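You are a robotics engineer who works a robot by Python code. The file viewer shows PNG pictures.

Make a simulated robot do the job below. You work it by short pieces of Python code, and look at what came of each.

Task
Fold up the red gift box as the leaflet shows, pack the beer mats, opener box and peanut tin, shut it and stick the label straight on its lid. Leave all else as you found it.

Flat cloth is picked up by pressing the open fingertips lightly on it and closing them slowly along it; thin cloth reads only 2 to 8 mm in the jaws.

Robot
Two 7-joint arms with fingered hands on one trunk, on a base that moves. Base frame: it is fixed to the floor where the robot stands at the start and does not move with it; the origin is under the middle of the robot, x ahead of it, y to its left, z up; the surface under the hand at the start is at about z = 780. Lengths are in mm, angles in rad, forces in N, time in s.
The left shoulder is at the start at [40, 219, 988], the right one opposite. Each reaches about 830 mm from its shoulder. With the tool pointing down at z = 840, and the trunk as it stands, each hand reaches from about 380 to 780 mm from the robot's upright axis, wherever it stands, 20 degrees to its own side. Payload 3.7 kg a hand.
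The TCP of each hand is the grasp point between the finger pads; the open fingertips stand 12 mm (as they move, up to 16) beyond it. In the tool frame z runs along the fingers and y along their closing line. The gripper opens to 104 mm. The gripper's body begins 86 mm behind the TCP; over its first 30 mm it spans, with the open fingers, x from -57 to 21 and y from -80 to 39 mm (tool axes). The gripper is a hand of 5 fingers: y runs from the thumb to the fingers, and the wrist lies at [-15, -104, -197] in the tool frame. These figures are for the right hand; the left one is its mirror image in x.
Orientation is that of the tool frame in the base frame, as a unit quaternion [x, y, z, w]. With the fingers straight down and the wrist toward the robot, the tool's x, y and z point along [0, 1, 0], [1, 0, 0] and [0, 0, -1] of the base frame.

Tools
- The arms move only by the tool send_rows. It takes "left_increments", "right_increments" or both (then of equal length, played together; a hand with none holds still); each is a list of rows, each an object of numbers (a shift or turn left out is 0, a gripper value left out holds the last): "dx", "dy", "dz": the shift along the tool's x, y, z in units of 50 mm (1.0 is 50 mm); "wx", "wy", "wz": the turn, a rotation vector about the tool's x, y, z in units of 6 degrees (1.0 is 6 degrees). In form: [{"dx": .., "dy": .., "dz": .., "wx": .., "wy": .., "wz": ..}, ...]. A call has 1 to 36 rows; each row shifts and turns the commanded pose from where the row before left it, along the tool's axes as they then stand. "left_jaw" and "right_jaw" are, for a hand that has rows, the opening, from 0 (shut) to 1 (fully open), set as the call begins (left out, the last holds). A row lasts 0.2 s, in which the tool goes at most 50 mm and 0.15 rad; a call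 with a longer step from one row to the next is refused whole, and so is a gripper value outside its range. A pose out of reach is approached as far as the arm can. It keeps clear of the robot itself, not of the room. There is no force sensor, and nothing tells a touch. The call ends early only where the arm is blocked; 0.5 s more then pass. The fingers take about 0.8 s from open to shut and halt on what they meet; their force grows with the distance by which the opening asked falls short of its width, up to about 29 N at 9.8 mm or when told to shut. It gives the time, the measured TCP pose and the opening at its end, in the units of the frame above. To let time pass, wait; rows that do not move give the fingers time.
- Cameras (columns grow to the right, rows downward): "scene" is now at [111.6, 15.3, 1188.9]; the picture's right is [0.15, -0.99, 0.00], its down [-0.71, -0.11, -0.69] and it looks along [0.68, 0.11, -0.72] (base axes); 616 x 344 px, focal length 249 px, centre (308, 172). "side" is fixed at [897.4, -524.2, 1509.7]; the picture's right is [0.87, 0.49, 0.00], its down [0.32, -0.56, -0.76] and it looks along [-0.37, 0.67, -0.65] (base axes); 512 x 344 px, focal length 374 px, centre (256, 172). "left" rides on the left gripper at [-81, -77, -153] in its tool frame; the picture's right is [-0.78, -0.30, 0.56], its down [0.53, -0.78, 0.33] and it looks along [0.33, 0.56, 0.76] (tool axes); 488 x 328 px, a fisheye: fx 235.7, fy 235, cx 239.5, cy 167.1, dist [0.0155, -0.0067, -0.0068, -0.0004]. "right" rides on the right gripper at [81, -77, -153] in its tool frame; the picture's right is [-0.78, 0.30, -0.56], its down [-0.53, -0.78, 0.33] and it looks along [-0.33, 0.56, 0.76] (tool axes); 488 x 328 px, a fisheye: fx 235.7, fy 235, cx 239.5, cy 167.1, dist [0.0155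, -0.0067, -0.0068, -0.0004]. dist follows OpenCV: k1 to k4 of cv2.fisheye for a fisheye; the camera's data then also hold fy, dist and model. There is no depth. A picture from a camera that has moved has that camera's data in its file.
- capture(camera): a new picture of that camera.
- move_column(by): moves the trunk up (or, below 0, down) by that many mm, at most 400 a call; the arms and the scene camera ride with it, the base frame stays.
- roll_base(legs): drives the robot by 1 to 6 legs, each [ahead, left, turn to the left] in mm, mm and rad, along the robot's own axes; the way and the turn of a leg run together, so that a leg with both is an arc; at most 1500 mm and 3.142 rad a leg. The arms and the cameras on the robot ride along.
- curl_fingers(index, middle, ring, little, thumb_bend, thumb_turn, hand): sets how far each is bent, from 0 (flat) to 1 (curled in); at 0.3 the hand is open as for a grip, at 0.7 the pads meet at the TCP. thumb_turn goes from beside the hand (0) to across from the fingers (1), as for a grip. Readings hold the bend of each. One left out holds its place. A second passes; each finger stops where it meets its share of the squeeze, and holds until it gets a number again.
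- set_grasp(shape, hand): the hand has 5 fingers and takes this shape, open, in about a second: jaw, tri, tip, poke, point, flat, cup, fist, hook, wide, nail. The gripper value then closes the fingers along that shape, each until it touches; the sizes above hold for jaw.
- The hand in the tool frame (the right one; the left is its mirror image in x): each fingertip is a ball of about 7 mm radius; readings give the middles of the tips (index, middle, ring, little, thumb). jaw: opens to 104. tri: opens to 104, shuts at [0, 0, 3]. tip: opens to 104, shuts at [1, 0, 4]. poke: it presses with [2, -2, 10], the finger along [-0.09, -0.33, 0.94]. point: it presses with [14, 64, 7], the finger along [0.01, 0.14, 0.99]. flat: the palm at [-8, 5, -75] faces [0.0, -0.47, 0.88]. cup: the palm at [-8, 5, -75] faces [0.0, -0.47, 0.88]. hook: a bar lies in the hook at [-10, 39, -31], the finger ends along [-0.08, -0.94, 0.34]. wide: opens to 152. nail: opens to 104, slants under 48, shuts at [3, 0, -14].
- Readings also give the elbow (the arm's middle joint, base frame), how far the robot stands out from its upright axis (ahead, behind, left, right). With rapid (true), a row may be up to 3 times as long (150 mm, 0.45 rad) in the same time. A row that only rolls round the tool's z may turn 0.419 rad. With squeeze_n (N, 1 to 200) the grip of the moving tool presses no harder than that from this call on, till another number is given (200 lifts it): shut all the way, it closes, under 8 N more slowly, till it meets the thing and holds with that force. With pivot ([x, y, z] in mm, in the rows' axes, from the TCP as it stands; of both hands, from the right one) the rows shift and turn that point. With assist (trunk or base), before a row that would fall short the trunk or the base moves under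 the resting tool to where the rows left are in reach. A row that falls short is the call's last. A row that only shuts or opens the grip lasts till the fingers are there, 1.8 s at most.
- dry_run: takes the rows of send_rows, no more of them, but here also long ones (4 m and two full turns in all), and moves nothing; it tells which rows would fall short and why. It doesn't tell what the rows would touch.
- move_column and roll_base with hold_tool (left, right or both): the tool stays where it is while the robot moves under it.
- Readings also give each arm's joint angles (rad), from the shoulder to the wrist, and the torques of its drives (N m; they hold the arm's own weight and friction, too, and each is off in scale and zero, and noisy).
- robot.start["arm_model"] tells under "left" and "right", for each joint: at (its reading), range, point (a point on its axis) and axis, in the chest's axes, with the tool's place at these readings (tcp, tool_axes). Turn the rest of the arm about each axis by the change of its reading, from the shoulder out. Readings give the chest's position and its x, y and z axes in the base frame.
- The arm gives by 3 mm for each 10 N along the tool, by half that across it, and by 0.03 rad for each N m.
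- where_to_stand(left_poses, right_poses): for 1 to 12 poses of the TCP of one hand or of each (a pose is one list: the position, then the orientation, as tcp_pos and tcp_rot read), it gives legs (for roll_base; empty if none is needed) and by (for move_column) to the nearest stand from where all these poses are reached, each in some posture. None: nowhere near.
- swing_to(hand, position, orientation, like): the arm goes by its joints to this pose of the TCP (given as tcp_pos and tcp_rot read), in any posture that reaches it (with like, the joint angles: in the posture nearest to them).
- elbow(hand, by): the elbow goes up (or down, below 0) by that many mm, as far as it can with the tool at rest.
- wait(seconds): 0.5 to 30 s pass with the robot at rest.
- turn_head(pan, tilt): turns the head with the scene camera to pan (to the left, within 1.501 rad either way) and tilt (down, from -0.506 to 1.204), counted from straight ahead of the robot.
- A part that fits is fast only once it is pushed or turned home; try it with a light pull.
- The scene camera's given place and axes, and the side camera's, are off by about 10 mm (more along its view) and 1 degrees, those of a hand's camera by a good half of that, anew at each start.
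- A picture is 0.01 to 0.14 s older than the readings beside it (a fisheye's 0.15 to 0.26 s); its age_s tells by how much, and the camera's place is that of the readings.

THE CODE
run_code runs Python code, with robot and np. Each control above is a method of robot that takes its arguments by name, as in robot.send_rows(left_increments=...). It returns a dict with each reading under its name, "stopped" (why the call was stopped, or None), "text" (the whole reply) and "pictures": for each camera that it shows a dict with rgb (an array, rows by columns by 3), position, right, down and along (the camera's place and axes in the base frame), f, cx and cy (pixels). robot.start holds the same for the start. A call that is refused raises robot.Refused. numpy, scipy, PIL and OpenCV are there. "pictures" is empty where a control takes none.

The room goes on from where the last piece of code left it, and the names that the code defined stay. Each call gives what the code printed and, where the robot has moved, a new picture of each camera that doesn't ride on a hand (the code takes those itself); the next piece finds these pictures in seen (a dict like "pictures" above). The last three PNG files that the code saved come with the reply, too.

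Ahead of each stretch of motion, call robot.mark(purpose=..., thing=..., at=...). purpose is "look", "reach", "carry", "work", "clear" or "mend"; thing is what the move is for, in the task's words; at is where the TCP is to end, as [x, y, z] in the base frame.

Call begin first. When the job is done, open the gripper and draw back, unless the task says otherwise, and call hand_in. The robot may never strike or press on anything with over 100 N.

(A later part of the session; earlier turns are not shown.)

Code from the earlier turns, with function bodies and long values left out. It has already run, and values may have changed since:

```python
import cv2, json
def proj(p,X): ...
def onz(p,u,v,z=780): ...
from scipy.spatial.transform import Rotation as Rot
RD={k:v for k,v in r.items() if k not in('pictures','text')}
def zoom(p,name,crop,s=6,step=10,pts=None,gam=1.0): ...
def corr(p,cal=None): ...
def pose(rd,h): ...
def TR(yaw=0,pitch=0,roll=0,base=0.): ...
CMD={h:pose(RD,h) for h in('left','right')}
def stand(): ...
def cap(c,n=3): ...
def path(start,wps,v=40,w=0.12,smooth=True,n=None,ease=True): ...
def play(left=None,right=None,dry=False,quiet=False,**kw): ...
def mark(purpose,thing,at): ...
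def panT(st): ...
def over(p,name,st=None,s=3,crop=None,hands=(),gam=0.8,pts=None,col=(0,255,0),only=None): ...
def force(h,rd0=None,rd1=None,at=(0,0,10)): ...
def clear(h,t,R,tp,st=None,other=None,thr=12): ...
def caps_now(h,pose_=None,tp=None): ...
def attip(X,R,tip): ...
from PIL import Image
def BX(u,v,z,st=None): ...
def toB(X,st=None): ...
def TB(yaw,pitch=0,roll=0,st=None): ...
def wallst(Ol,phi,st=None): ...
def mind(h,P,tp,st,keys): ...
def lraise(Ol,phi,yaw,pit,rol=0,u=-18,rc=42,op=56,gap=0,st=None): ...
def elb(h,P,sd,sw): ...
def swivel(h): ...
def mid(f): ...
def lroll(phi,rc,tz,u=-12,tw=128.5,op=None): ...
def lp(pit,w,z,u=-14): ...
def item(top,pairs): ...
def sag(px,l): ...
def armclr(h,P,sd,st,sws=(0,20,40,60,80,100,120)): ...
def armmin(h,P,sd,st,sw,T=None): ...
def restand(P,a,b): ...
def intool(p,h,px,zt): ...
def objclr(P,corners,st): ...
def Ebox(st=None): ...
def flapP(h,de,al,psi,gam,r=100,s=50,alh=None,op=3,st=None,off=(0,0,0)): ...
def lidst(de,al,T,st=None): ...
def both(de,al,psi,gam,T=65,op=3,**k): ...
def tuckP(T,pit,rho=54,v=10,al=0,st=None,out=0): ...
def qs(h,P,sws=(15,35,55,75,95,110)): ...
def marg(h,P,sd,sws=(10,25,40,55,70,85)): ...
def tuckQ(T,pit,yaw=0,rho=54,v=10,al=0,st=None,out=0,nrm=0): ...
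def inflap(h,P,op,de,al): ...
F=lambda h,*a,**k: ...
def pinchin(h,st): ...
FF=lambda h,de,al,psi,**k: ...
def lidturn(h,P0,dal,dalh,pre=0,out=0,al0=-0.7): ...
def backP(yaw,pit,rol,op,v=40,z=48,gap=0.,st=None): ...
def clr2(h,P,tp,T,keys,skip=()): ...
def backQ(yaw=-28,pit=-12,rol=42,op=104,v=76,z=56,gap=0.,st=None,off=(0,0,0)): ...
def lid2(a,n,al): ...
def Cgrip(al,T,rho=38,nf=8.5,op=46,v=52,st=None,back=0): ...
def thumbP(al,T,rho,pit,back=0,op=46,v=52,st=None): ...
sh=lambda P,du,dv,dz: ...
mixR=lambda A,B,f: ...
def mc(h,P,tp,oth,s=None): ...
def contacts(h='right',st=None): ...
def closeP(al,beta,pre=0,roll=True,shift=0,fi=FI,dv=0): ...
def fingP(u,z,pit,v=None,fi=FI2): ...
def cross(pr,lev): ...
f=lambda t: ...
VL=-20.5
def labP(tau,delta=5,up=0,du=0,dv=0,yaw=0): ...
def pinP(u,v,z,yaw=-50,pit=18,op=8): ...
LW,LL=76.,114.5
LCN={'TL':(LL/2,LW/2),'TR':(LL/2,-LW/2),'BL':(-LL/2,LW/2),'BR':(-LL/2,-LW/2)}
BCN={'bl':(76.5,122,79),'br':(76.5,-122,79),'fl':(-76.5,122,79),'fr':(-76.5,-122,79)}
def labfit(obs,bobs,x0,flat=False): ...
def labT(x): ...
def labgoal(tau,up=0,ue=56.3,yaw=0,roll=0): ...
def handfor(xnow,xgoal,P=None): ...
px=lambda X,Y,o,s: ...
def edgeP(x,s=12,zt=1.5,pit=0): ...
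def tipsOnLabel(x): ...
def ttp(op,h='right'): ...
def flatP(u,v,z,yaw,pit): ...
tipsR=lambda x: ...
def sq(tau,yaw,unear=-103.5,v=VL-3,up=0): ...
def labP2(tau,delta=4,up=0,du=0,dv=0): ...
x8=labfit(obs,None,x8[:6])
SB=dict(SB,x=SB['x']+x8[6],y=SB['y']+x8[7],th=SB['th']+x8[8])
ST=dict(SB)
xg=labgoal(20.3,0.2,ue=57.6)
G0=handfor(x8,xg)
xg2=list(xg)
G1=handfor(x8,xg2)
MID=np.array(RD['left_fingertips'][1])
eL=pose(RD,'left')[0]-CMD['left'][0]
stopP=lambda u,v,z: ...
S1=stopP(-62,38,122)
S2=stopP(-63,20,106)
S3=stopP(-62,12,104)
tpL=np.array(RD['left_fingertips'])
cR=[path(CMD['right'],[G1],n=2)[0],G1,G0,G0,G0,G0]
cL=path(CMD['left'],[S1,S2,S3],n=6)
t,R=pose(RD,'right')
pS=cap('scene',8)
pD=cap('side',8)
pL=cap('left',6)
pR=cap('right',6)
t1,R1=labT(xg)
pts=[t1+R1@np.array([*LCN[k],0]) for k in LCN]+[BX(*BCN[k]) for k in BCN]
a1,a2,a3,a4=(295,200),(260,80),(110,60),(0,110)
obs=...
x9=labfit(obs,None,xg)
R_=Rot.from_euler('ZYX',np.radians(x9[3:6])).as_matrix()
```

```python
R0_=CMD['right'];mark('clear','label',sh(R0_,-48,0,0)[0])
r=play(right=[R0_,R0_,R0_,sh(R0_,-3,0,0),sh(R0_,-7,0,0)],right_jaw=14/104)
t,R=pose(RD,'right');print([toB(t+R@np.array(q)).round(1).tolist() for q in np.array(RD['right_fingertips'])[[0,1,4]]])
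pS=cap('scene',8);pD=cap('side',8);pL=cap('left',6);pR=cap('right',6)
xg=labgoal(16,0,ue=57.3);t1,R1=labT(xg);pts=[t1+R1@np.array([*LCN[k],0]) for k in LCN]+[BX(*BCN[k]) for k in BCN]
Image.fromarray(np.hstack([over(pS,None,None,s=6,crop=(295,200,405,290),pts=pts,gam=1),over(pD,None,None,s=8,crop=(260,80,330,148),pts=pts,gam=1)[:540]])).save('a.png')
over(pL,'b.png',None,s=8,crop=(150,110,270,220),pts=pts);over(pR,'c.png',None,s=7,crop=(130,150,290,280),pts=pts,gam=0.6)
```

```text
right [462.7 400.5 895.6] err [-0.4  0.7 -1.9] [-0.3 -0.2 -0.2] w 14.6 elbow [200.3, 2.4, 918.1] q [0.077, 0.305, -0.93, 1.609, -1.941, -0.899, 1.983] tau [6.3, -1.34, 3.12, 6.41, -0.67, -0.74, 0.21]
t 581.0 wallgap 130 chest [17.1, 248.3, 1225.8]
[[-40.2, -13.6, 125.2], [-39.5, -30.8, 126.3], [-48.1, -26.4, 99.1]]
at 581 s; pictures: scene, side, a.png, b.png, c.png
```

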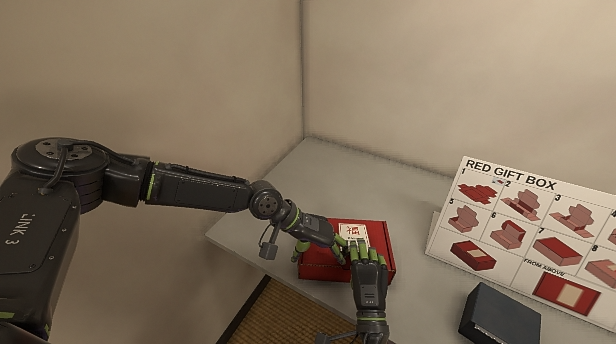

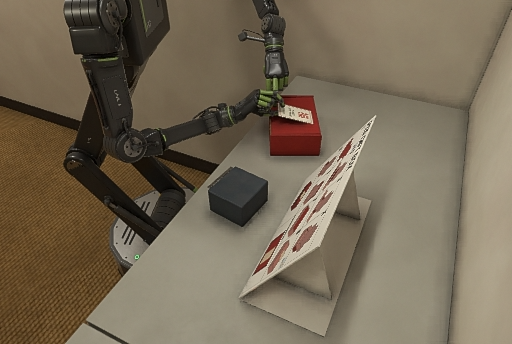

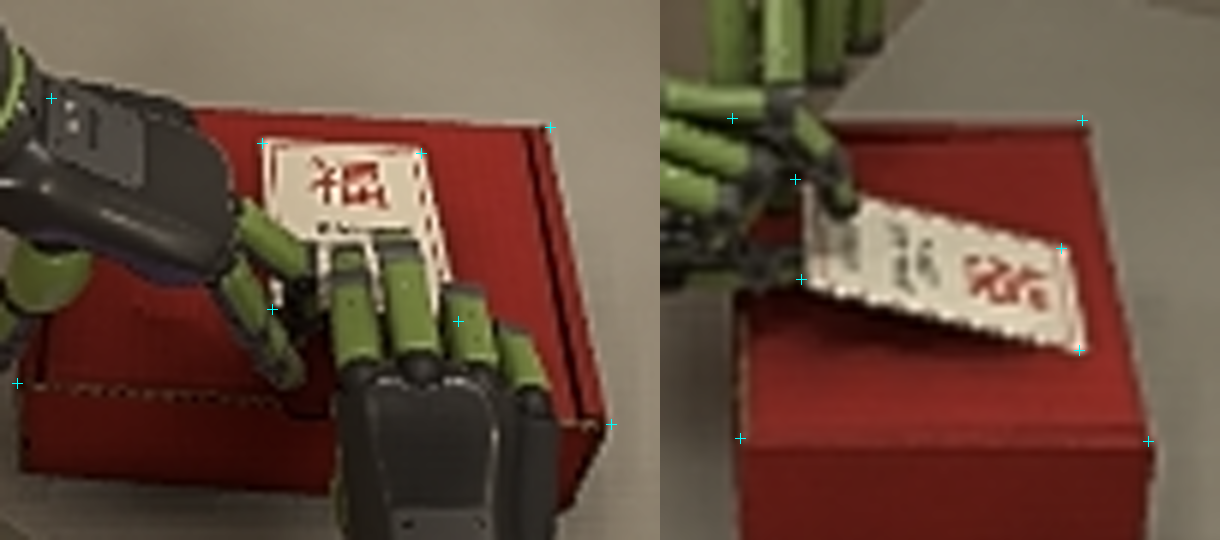

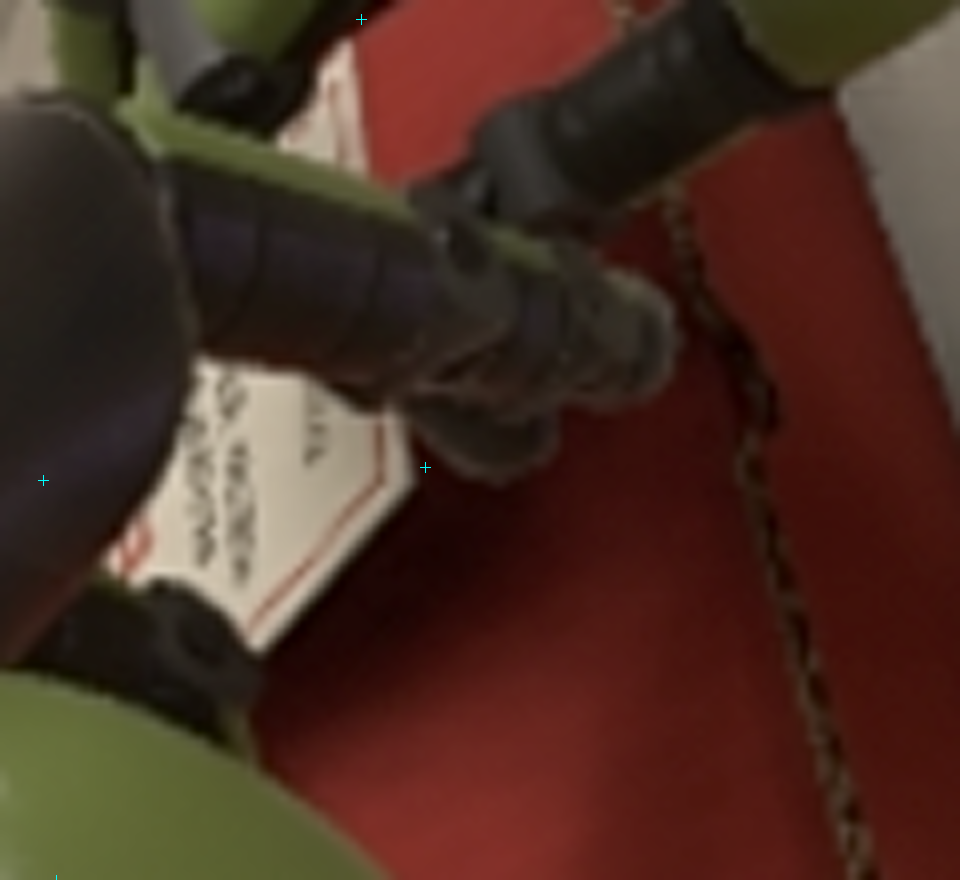

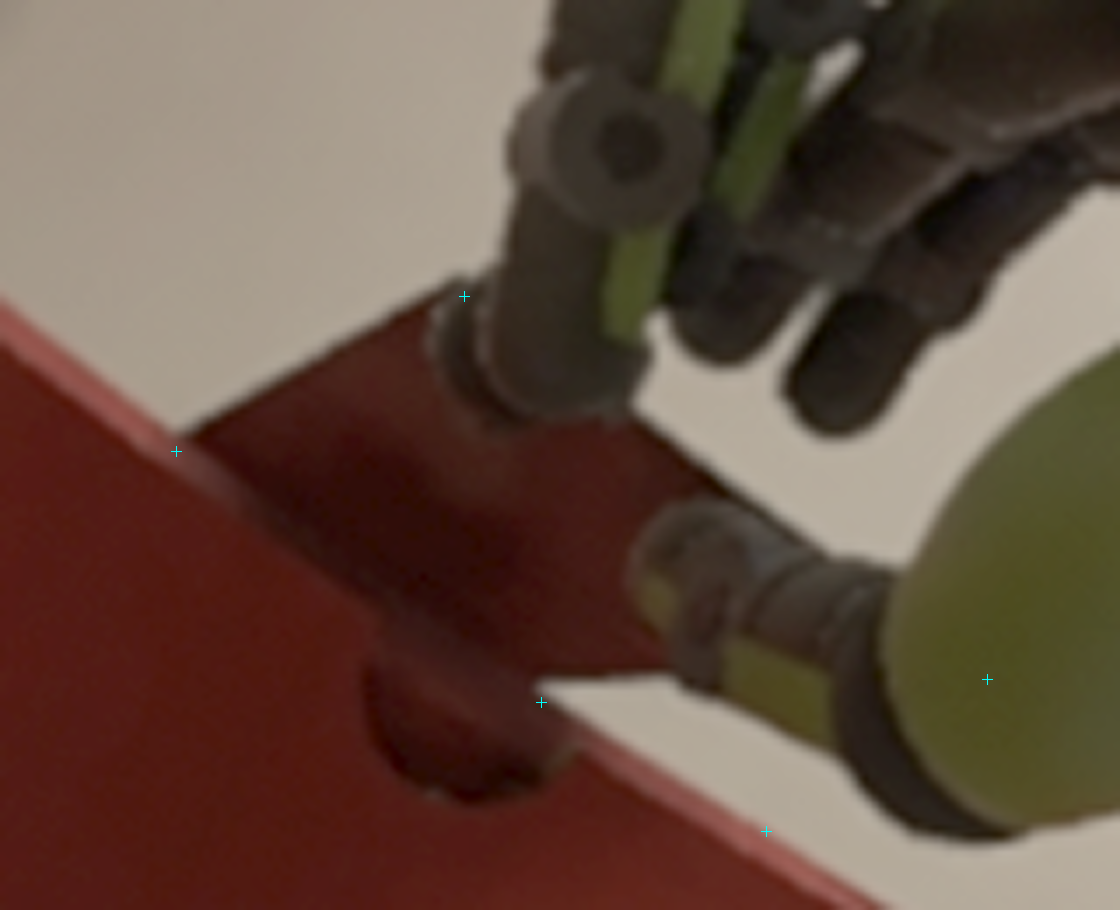

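```python
r=play(right=[sh(R0_,-d,0,0) for d in(11,15,19,24,34,50,60)])
pS=cap('scene',8);pD=cap('side',8);pL=cap('left',6);pR=cap('right',6)
xg=[0,VL,76.5,0,-1.5,0];t1,R1=labT(xg);pts=[t1+R1@np.array([*LCN[k],0]) for k in LCN]+[BX(*BCN[k]) for k in BCN]
Image.fromarray(np.hstack([over(pS,None,None,s=6,crop=(295,200,405,290),pts=pts,gam=1),over(pD,None,None,s=8,crop=(260,80,330,148),pts=pts,gam=1)[:540]])).save('a.png')
over(pL,'b.png',None,s=4,crop=(110,60,390,310),pts=pts);over(pR,'c.png',None,s=4,crop=(0,110,300,328),pts=pts,gam=0.6)
```

```text
right [416.8 376.9 898.5] err [0.3 2.3 1. ] [-0.4 -0.   0.1] w 14.6 elbow [177.0, -25.0, 924.0] q [-0.037, 0.361, -0.965, 1.728, -1.974, -0.956, 1.939] tau [4.55, -0.75, 2.75, 6.23, -0.82, -0.75, 0.23]
t 582.8 wallgap 129 chest [15.3, 247.3, 1225.6]
at 583 s; pictures: scene, side, a.png, b.png, c.png
```

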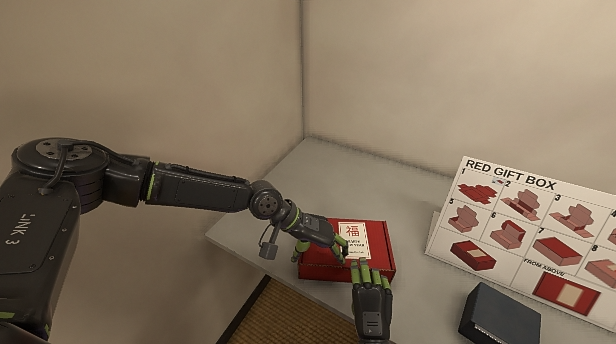

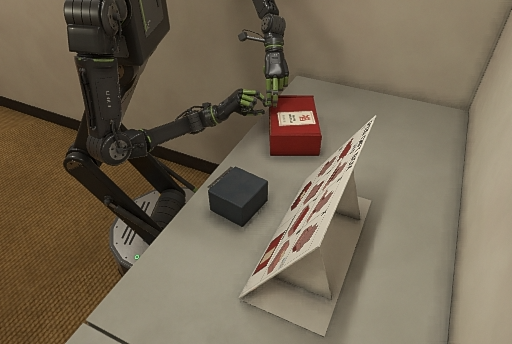

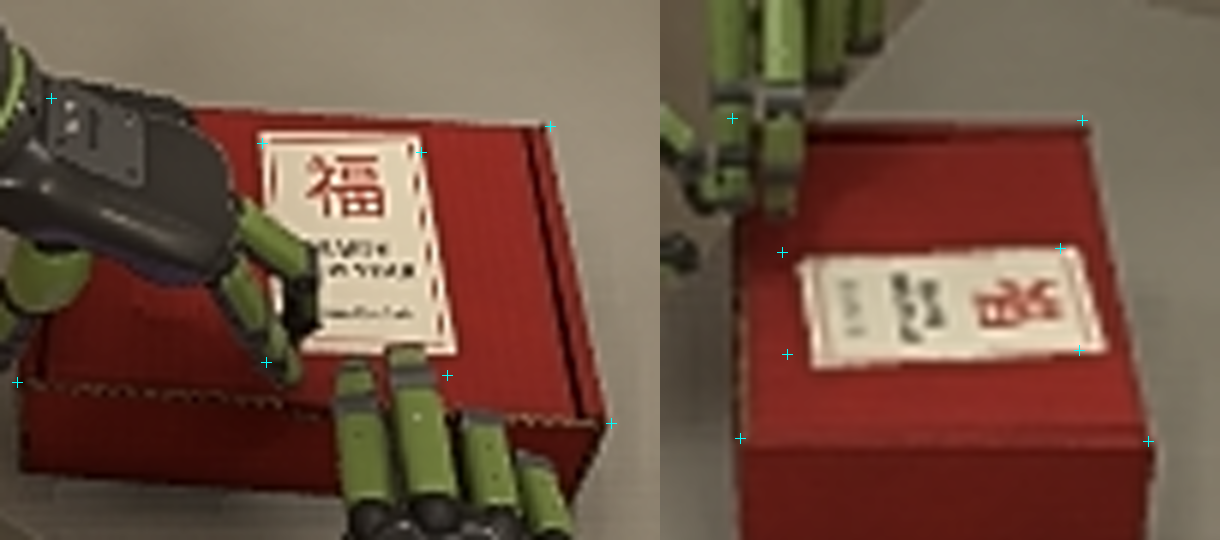

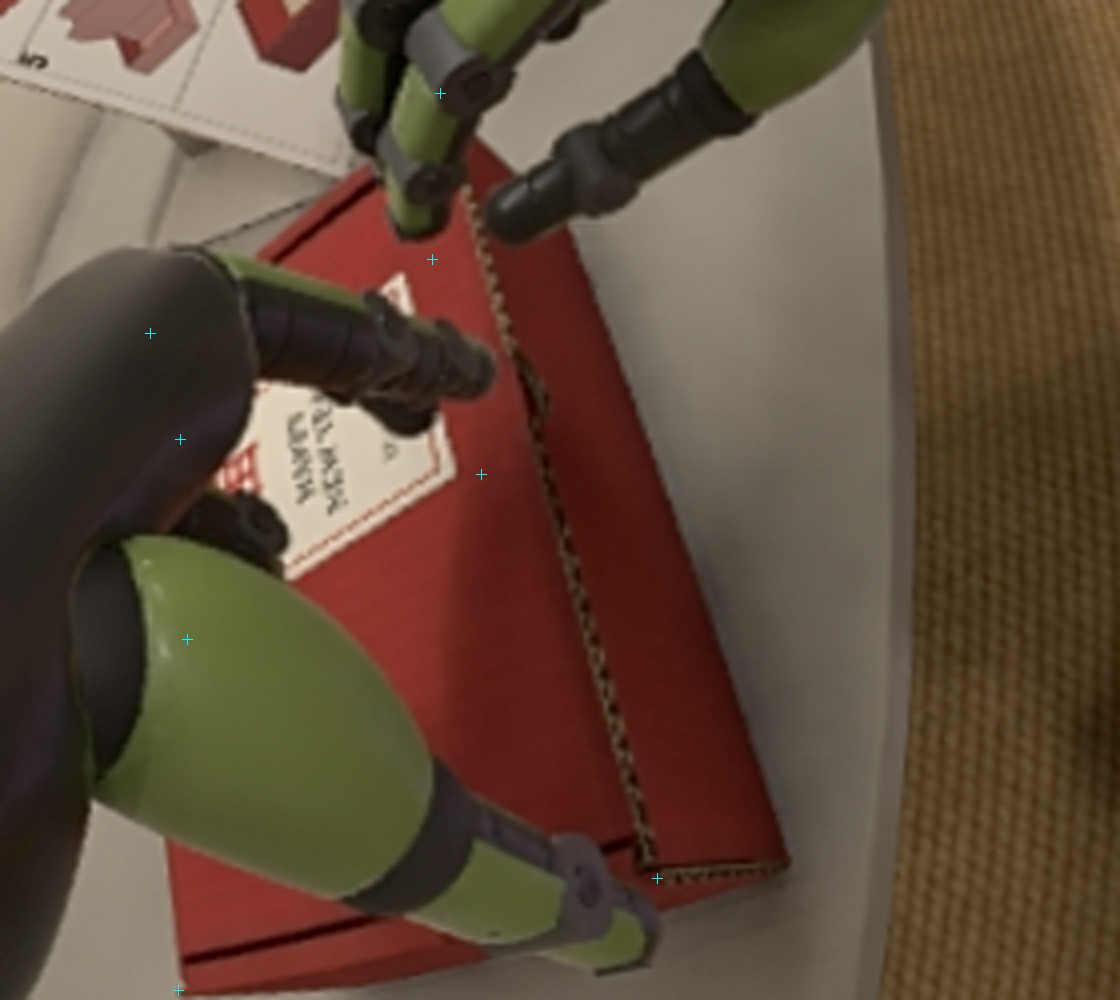

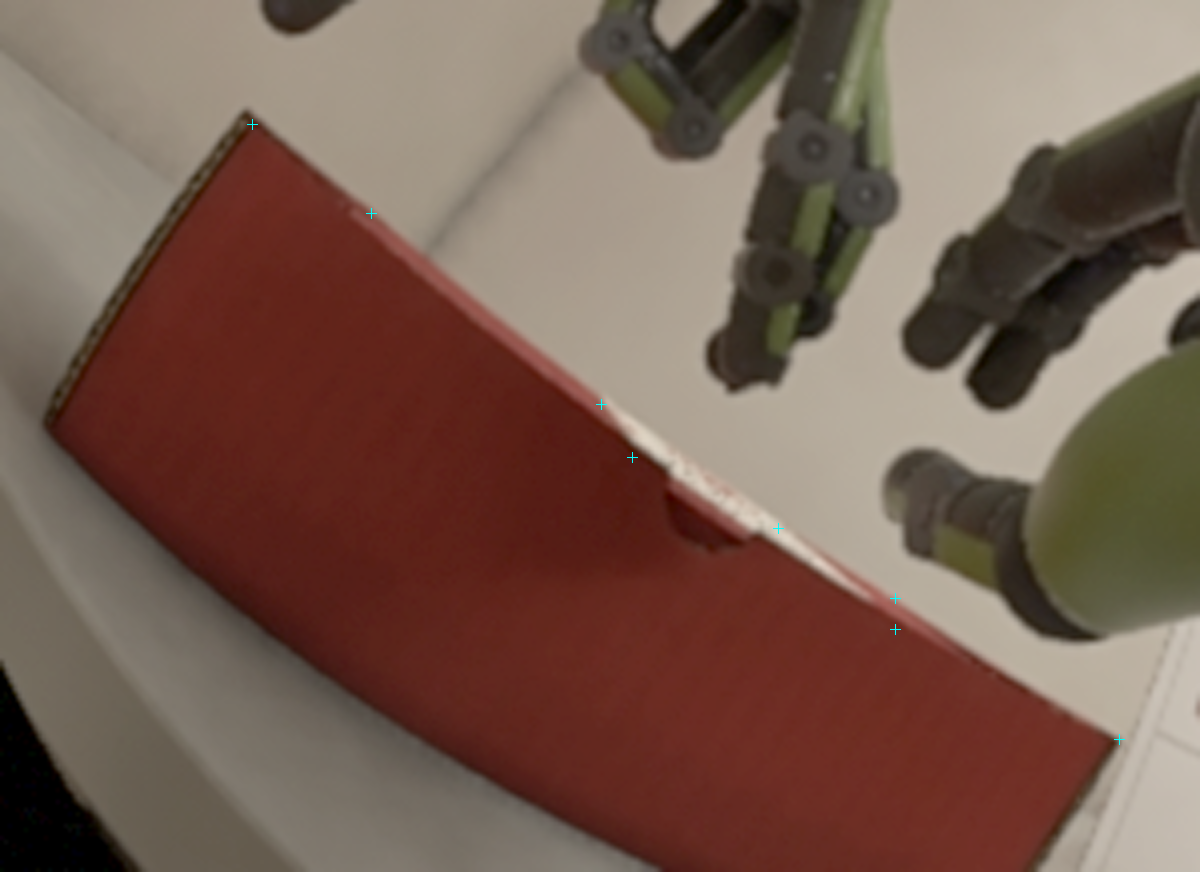

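```python
obs=[(pL,{'BL':px(458,478,a3,4),'BR':px(403,270,a3,4),'fl':px(653,872,a3,4),'bl':px(184,995,a3,4)}),(pR,{'fl':px(247,110,a4,4),'fr':px(1120,741,a4,4)}),
     (pS,{'TL':px(258,131,a1,6),'TR':px(419,134,a1,6),'BR':px(458,355,a1,6),'br':px(549,127,a1,6),'fr':px(607,424,a1,6)}),
     (pD,{'TL':px(1077-660,246,a2,8),'TR':px(1107-660,352,a2,8),'BR':px(813-660,370,a2,8),'BL':px(797-660,258,a2,8),'br':px(493,447,a2,8),'bl':px(427,124,a2,8),'fr':px(73,445,a2,8),'fl':px(73,121,a2,8)})]
xA=labfit(obs,None,[8,-22,77,3,-1.5,0],flat=True);R_=Rot.from_euler('ZYX',np.radians(xA[3:6])).as_matrix();print({k:(xA[:3]+R_@np.array([*LCN[k],0])).round(1).tolist() for k in LCN})
def topview(p,name=None,z=77,s=4):
    gv,gu=np.meshgrid(np.arange(135,-135,-1/s),np.arange(95,-95,-1/s));Rb,tb=panT(ST)['bot'];X=tb+np.stack([gu,gv,z+0*gu],-1)@Rb.T
    uv=proj(corr(p),X.reshape(-1,3)).reshape(gu.shape+(2,)).astype(np.float32);im=cv2.remap(p['rgb'],uv[...,0],uv[...,1],cv2.INTER_CUBIC).copy()
    f=lambda u,v:(int((135-v)*s),int((95-u)*s));cv2.rectangle(im,f(LL/2,VL+LW/2),f(-LL/2,VL-LW/2),(0,255,255),1);cv2.rectangle(im,f(78,122),f(-78,-122),(0,255,0),1)
    if name: Image.fromarray(im).save(name)
    return im
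topview(cap('scene',12),'a.png');topview(cap('side',12),'b.png');
```

```text
centre [  7.8 -21.7  76.9] yaw,tilt,roll [ 2.4 -2.1 -0.1] box d [-0.6 -0.2  0.1] rms 0.64
{'TL': [63.4, 18.6, 79.0], 'TR': [66.6, -57.3, 79.1], 'BL': [-50.9, 13.9, 74.7], 'BR': [-47.7, -62.1, 74.9]}
at 583 s; pictures: a.png, b.png
```

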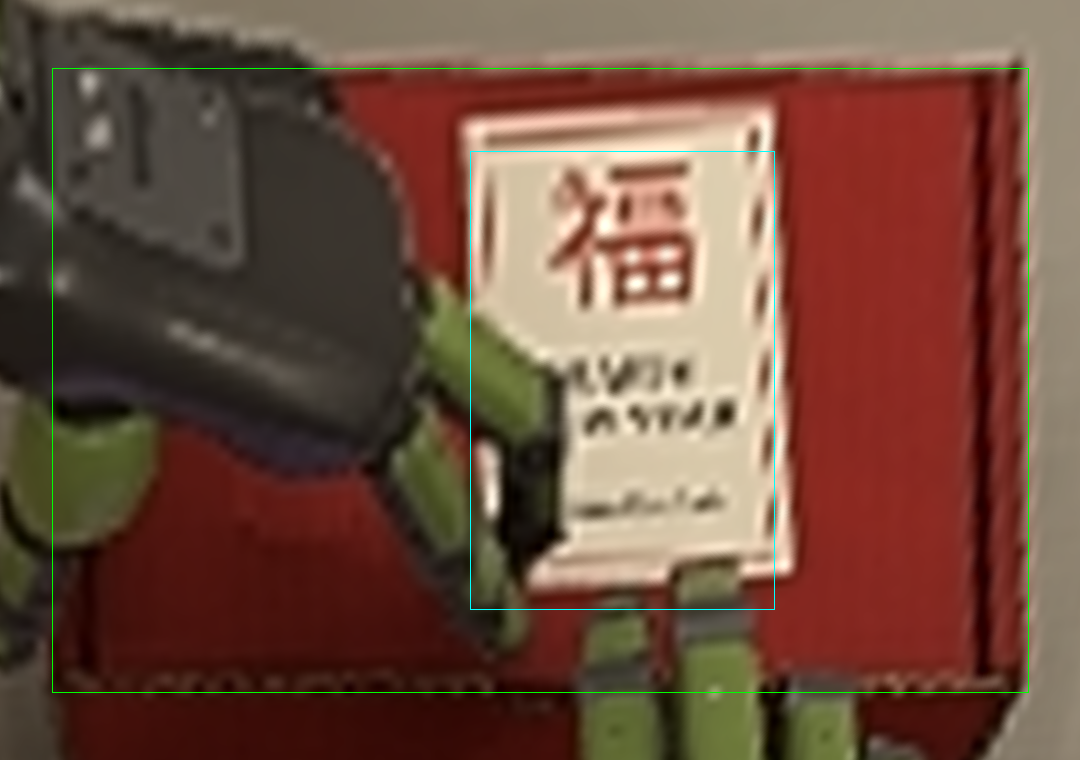

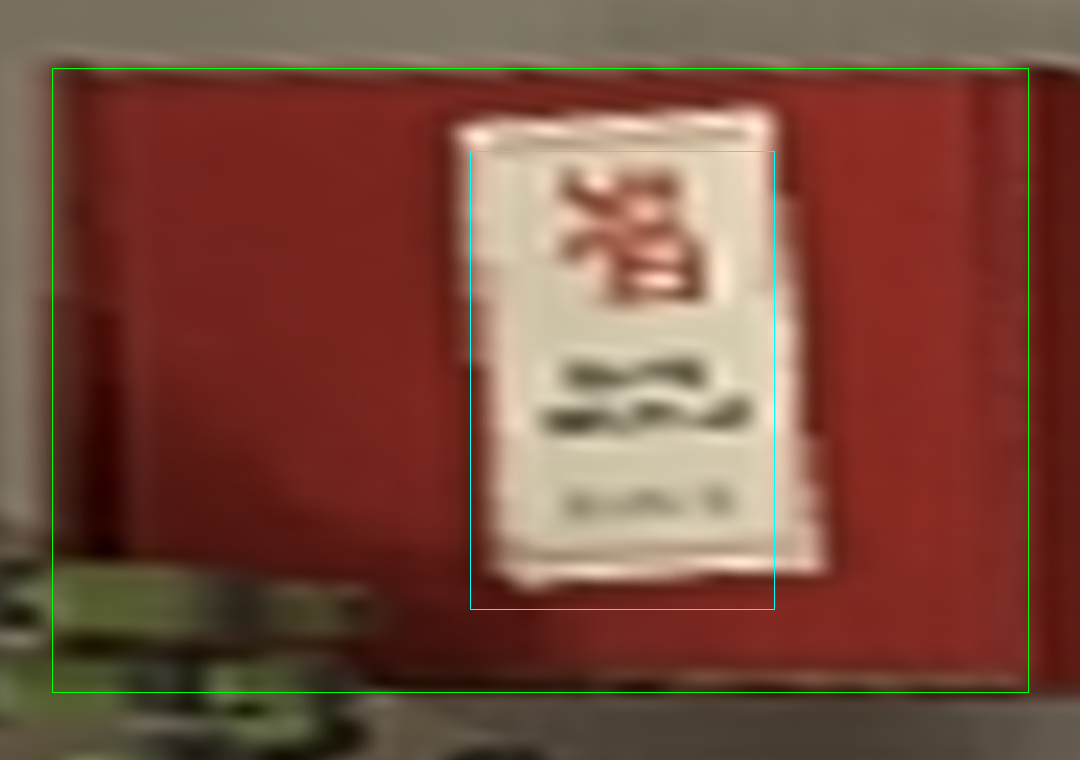

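```python
SB=dict(SB,x=SB['x']+xA[6],y=SB['y']+xA[7],th=SB['th']+xA[8]);ST=dict(SB);ub=Ebox(ST)[:,0];vb=Ebox(ST)[:,1]
def pressP(u,v,h,yaw=-86):
    R=Ebox(ST)@Rot.from_euler('y',np.radians(-1.6)).as_matrix()@TR(yaw,0,0);return BX(u,v,76.5+(u-8)*0.028+12.2+h),R
T0=pressP(7.8,-21.7,0.0,-85);Ta=pressP(4,-15,14,-85)
RestR=(np.array([372,205,955.]),TR(8,62,0))
n=7;cL=path(CMD['left'],[(BX(-45,45,116),CMD['left'][1]),Ta],n=5)+path(Ta,[pressP(7.8,-21.7,4,-85),T0],n=3)
cR=path(CMD['right'],[(sh(CMD['right'],-35,-35,15)[0],mixR(CMD['right'][1],RestR[1],0.25)),RestR],n=8)
for a_,b_ in zip(cL,cR): print(toB(a_[0]).round(),clear('left',*a_,ttp(30,'left'),SB,caps_now('right',b_,ttp(60)),thr=14),marg('left',a_,stand(),sws=(80,100,120))[:15],'|',b_[0].round(),clear('right',*b_,ttp(60),SB,thr=25),marg('right',b_,stand())[:20])
```

```text
[-62.  62. 111.]  0.81 0.73 0.33 | [413. 363. 901.]  0.67 0.75 0.75 0.59 
[-42.  42. 116.]  0.92 0.74 0.36 | [406. 338. 909.]  0.66 0.66 0.66 0.52 
[-22.  19. 114.]  0.91 0.75 0.38 | [399. 314. 917.]  0.57 0.57 0.57 0.43 
[ -4.  -4. 108.]  0.81 0.75 0.40 | [393. 290. 925.]  0.49 0.49 0.49 0.33 
[  4. -15. 103.]  0.76 0.74 0.41 | [386. 266. 933.]  0.41 0.41 0.41 0.22 
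[  6. -18. 100.] f1/L:13 f0/L:13 ft/L:13 0.74 0.73 0.41 | [380. 241. 942.]  0.33 0.33 0.33 0.11 
[  8. -22.  93.] f1/L:6 f0/L:6 ft/L:6 0.72 0.71 0.41 | [375. 217. 951.]  0.26 0.26 0.25 0.00 
[  8. -22.  89.] f1/L:1 f0/L:2 ft/L:2 0.72 0.71 0.41 | [372. 205. 955.]  0.22 0.22 0.19  --
at 583 s; pictures: none, as the robot has not moved
```

```python
RestR=(np.array([368,200,925.]),TR(8,74,0));cR=path(CMD['right'],[(sh(CMD['right'],-35,-35,10)[0],mixR(CMD['right'][1],RestR[1],0.25)),RestR],n=8)
mark('reach','label',T0[0])
r=play(left=cL,right=cR,left_jaw=30/104,right_jaw=0.8)
def ltips():
    t,R=pose(RD,'left');print([toB(t+R@np.array(q)).round(1).tolist() for q in np.array(RD['left_fingertips'])[[0,1,4]]],force('left'))
ltips();RD0=dict(RD)
pL=cap('left',6);pR=cap('right',6);pD=cap('side',8)
zoom(pL,'b.png',(160,130,340,300),6,0,gam=0.8);zoom(pR,'c.png',(30,110,190,240),7,0,gam=0.7);zoom(pD,'a.png',(260,80,330,148),12,0)
```

```text
left [511.2 427.1 872.2] err [ 1.3 -1.9  1.9] [-0.2 -0.   0. ] w 29.1 elbow [223.3, 650.6, 1185.8] q [1.466, 0.281, -1.946, 1.236, 2.037, -0.578, -0.717] tau [14.85, 0.1, 4.24, -0.35, -0.05, 0.31, -0.04]
right [367.  202.5 924.8] err [-1.   2.5 -0.2] [-0.2 -0.2 -0.3] w 83.2 elbow [100.4, -118.4, 962.9] q [-0.422, 0.543, -0.866, 2.016, -2.021, -1.361, 1.904] tau [-0.35, 1.68, 1.83, 6.11, -1.03, -0.5, 0.14]
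t 585.7 wallgap 214 chest [16.0, 246.9, 1225.2]
[[0.8, -47.1, 86.3], [18.0, -45.5, 88.3], [6.2, -1.9, 88.2]] [-0.4 -0.4  3.6]
at 586 s; pictures: scene, side, b.png, c.png, a.png
```

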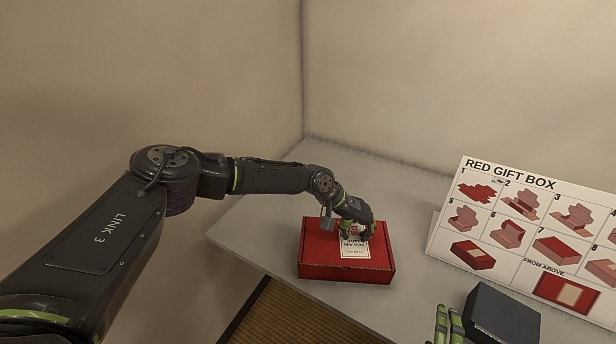

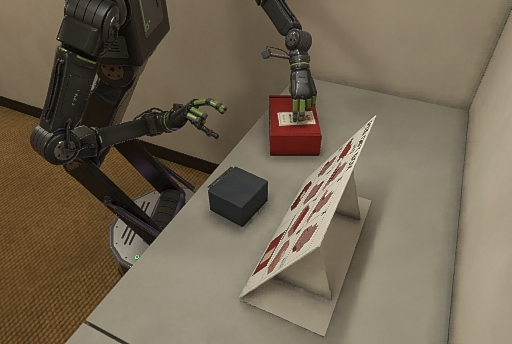

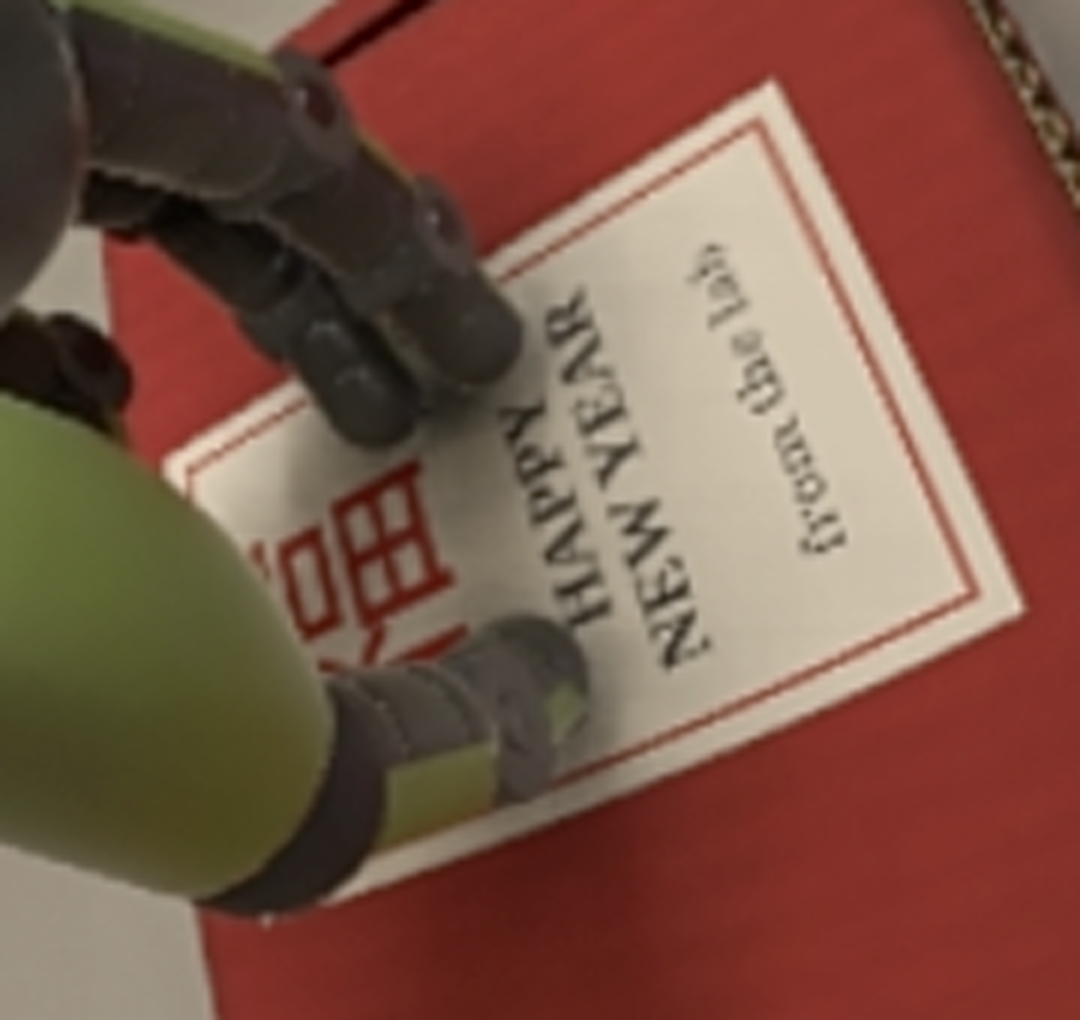

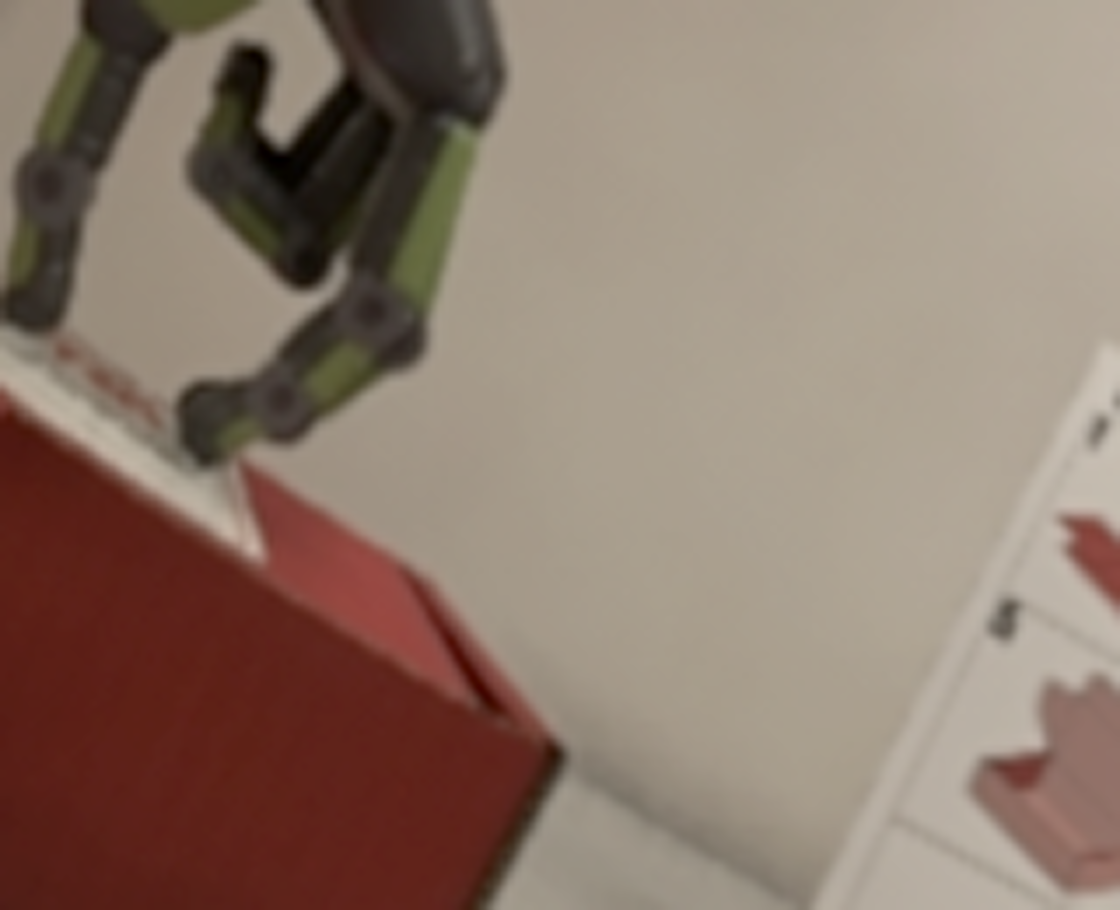

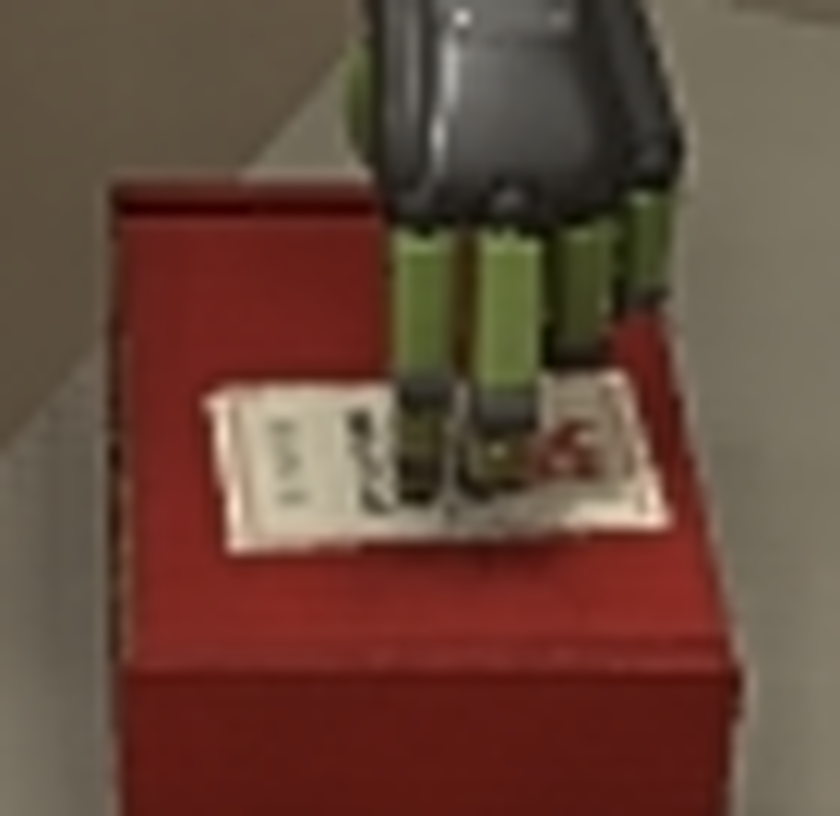

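```python
cL0=corr(pL);pk0={'BR':px(774,78,(160,130),6),'BL':px(1026,608,(160,130),6),'TR':px(163,465,(160,130),6)}
zz={'BR':75.0,'BL':75.0,'TR':78.2};print('before',{k:toB(onz(cL0,*v_,781.5+zz[k])).round(1).tolist() for k,v_ in pk0.items()})
T1=pressP(-0.7,-20.3,0.2,-87.7);mark('work','label',T1[0])
r=play(left=path(CMD['left'],[T1],n=3));ltips()
pL=cap('left',6);pD=cap('side',10);pS=cap('scene',10)
zoom(pL,'b.png',(160,110,360,300),5,10,gam=0.8);topview(pD,'a.png');topview(pS,'c.png');
```

```text
before {'BR': [-46.0, -64.4, 74.7], 'BL': [-49.8, 11.2, 75.1], 'TR': [68.1, -58.2, 77.9]}
left [502.7 425.2 870.1] err [ 0.9 -1.  -0.2] [-0.   0.1  0.1] w 31.9 elbow [222.3, 651.6, 1186.2] q [1.463, 0.295, -1.937, 1.265, 2.033, -0.597, -0.75] tau [14.92, 0.65, 5.42, -0.14, 0.21, 0.49, -0.02]
t 587.0 wallgap 213 chest [16.4, 247.1, 1225.2]
[[-8.6, -44.3, 84.1], [8.6, -43.5, 86.1], [-0.8, 2.2, 86.2]] [-0.2 -0.2  1.2]
at 587 s; pictures: scene, side, b.png, a.png, c.png
```

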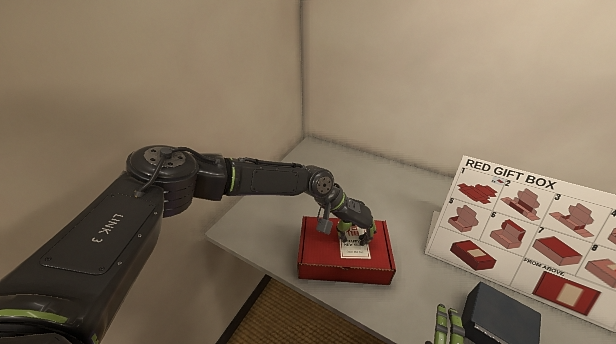

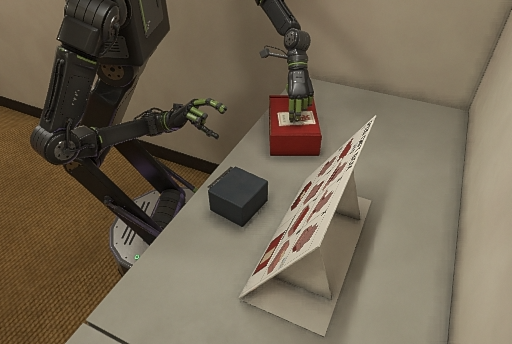

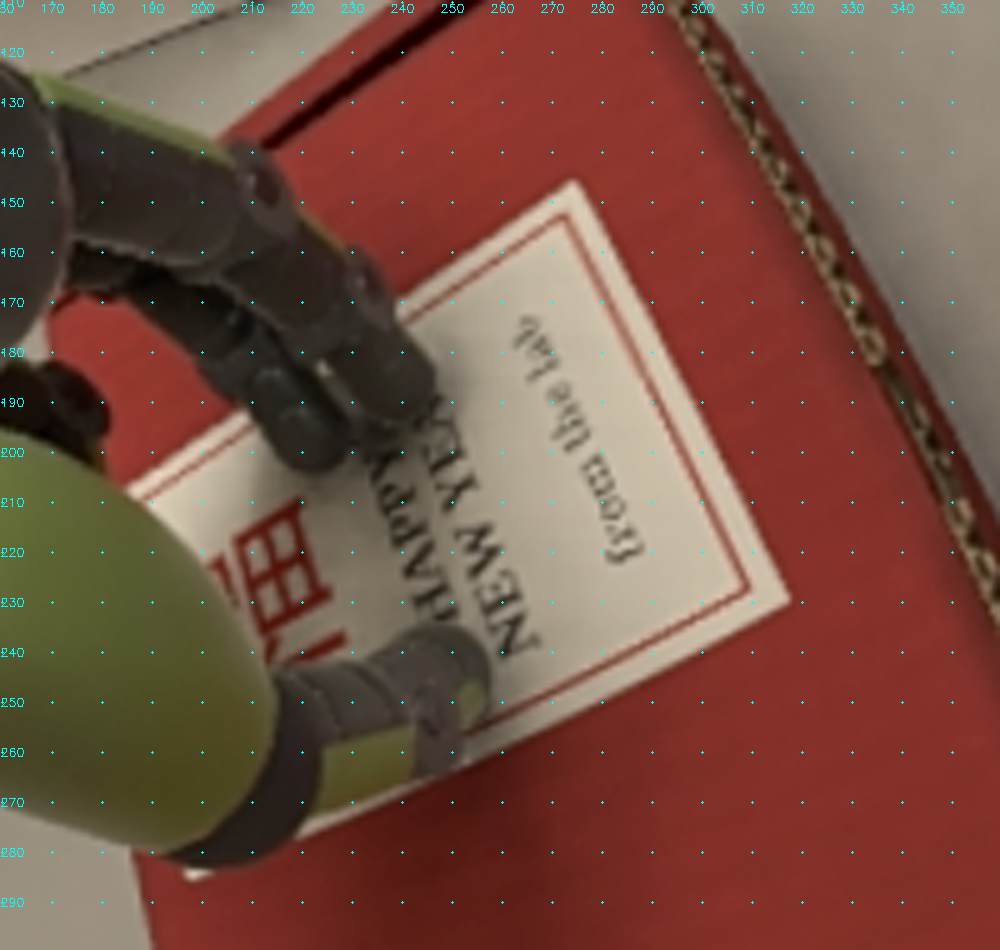

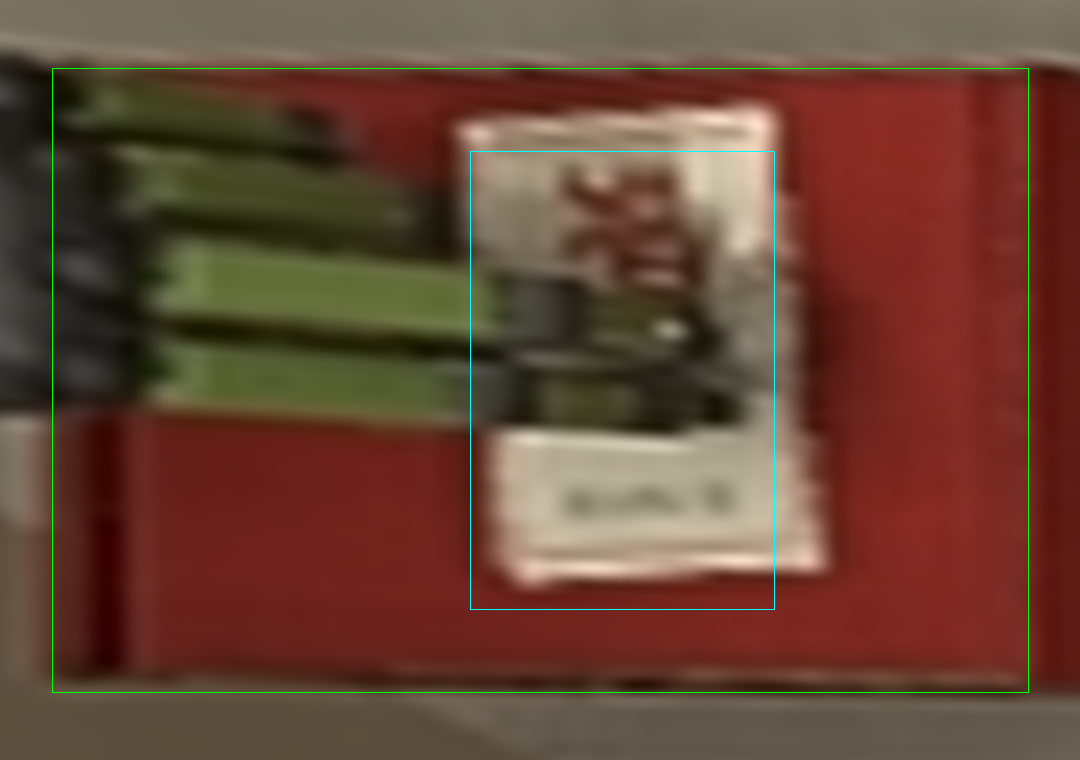

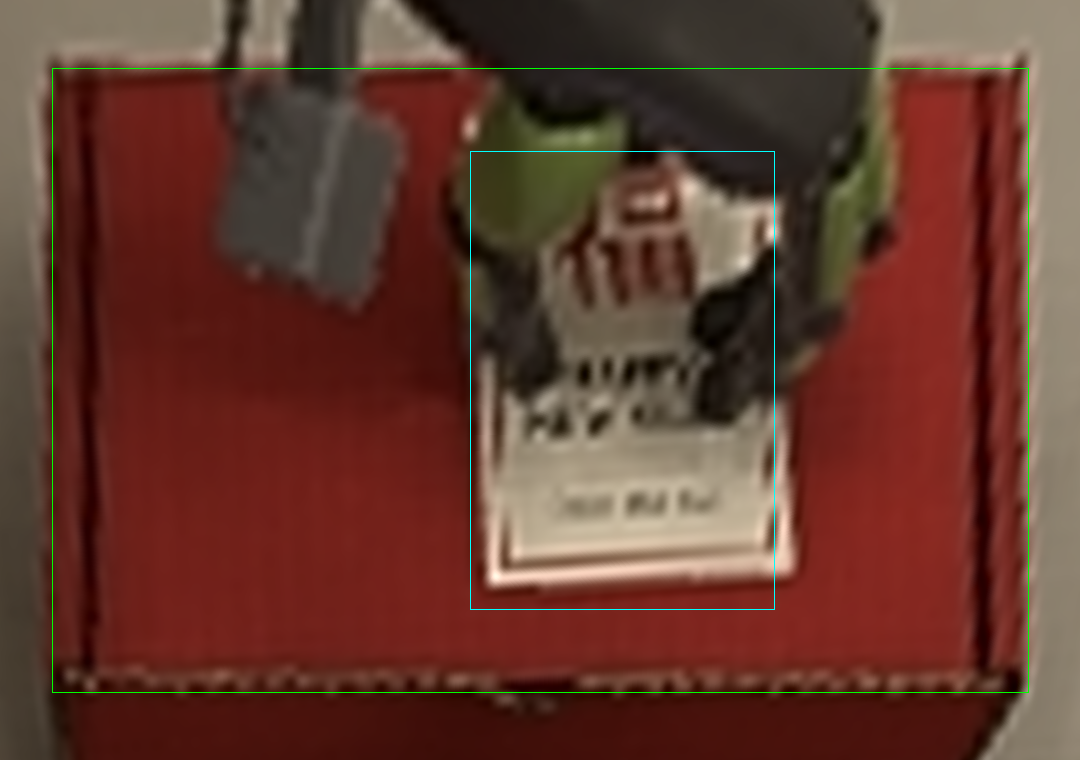

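```python
T2=pressP(-0.7,-20.3,-2.0,-87.7);T3=pressP(-9.4,-18.8,-2.0,-90.4);mark('work','label',T3[0])
r=play(left=[T2,T2]+path(T2,[T3],n=3));ltips()
pL=cap('left',6);pD=cap('side',10);pS=cap('scene',10)
zoom(pL,'b.png',(160,110,360,300),5,10,gam=0.8);topview(pD,'a.png');topview(pS,'c.png');
```

```text
left [495.8 422.8 870.2] err [ 2.4 -0.5  2.4] [-0.1 -0.4 -0.1] w 28.0 elbow [217.6, 656.5, 1180.5] q [1.452, 0.309, -1.916, 1.283, 2.032, -0.616, -0.801] tau [12.96, -0.57, 3.99, 0.19, 0.15, 0.07, 0.01]
t 588.4 wallgap 208 chest [15.9, 247.2, 1225.2]
[[-16.9, -42.7, 84.2], [0.4, -42.8, 86.3], [-6.3, 1.0, 84.7]] [0.3 1.  5.4]
at 588 s; pictures: scene, side, b.png, a.png, c.png
```

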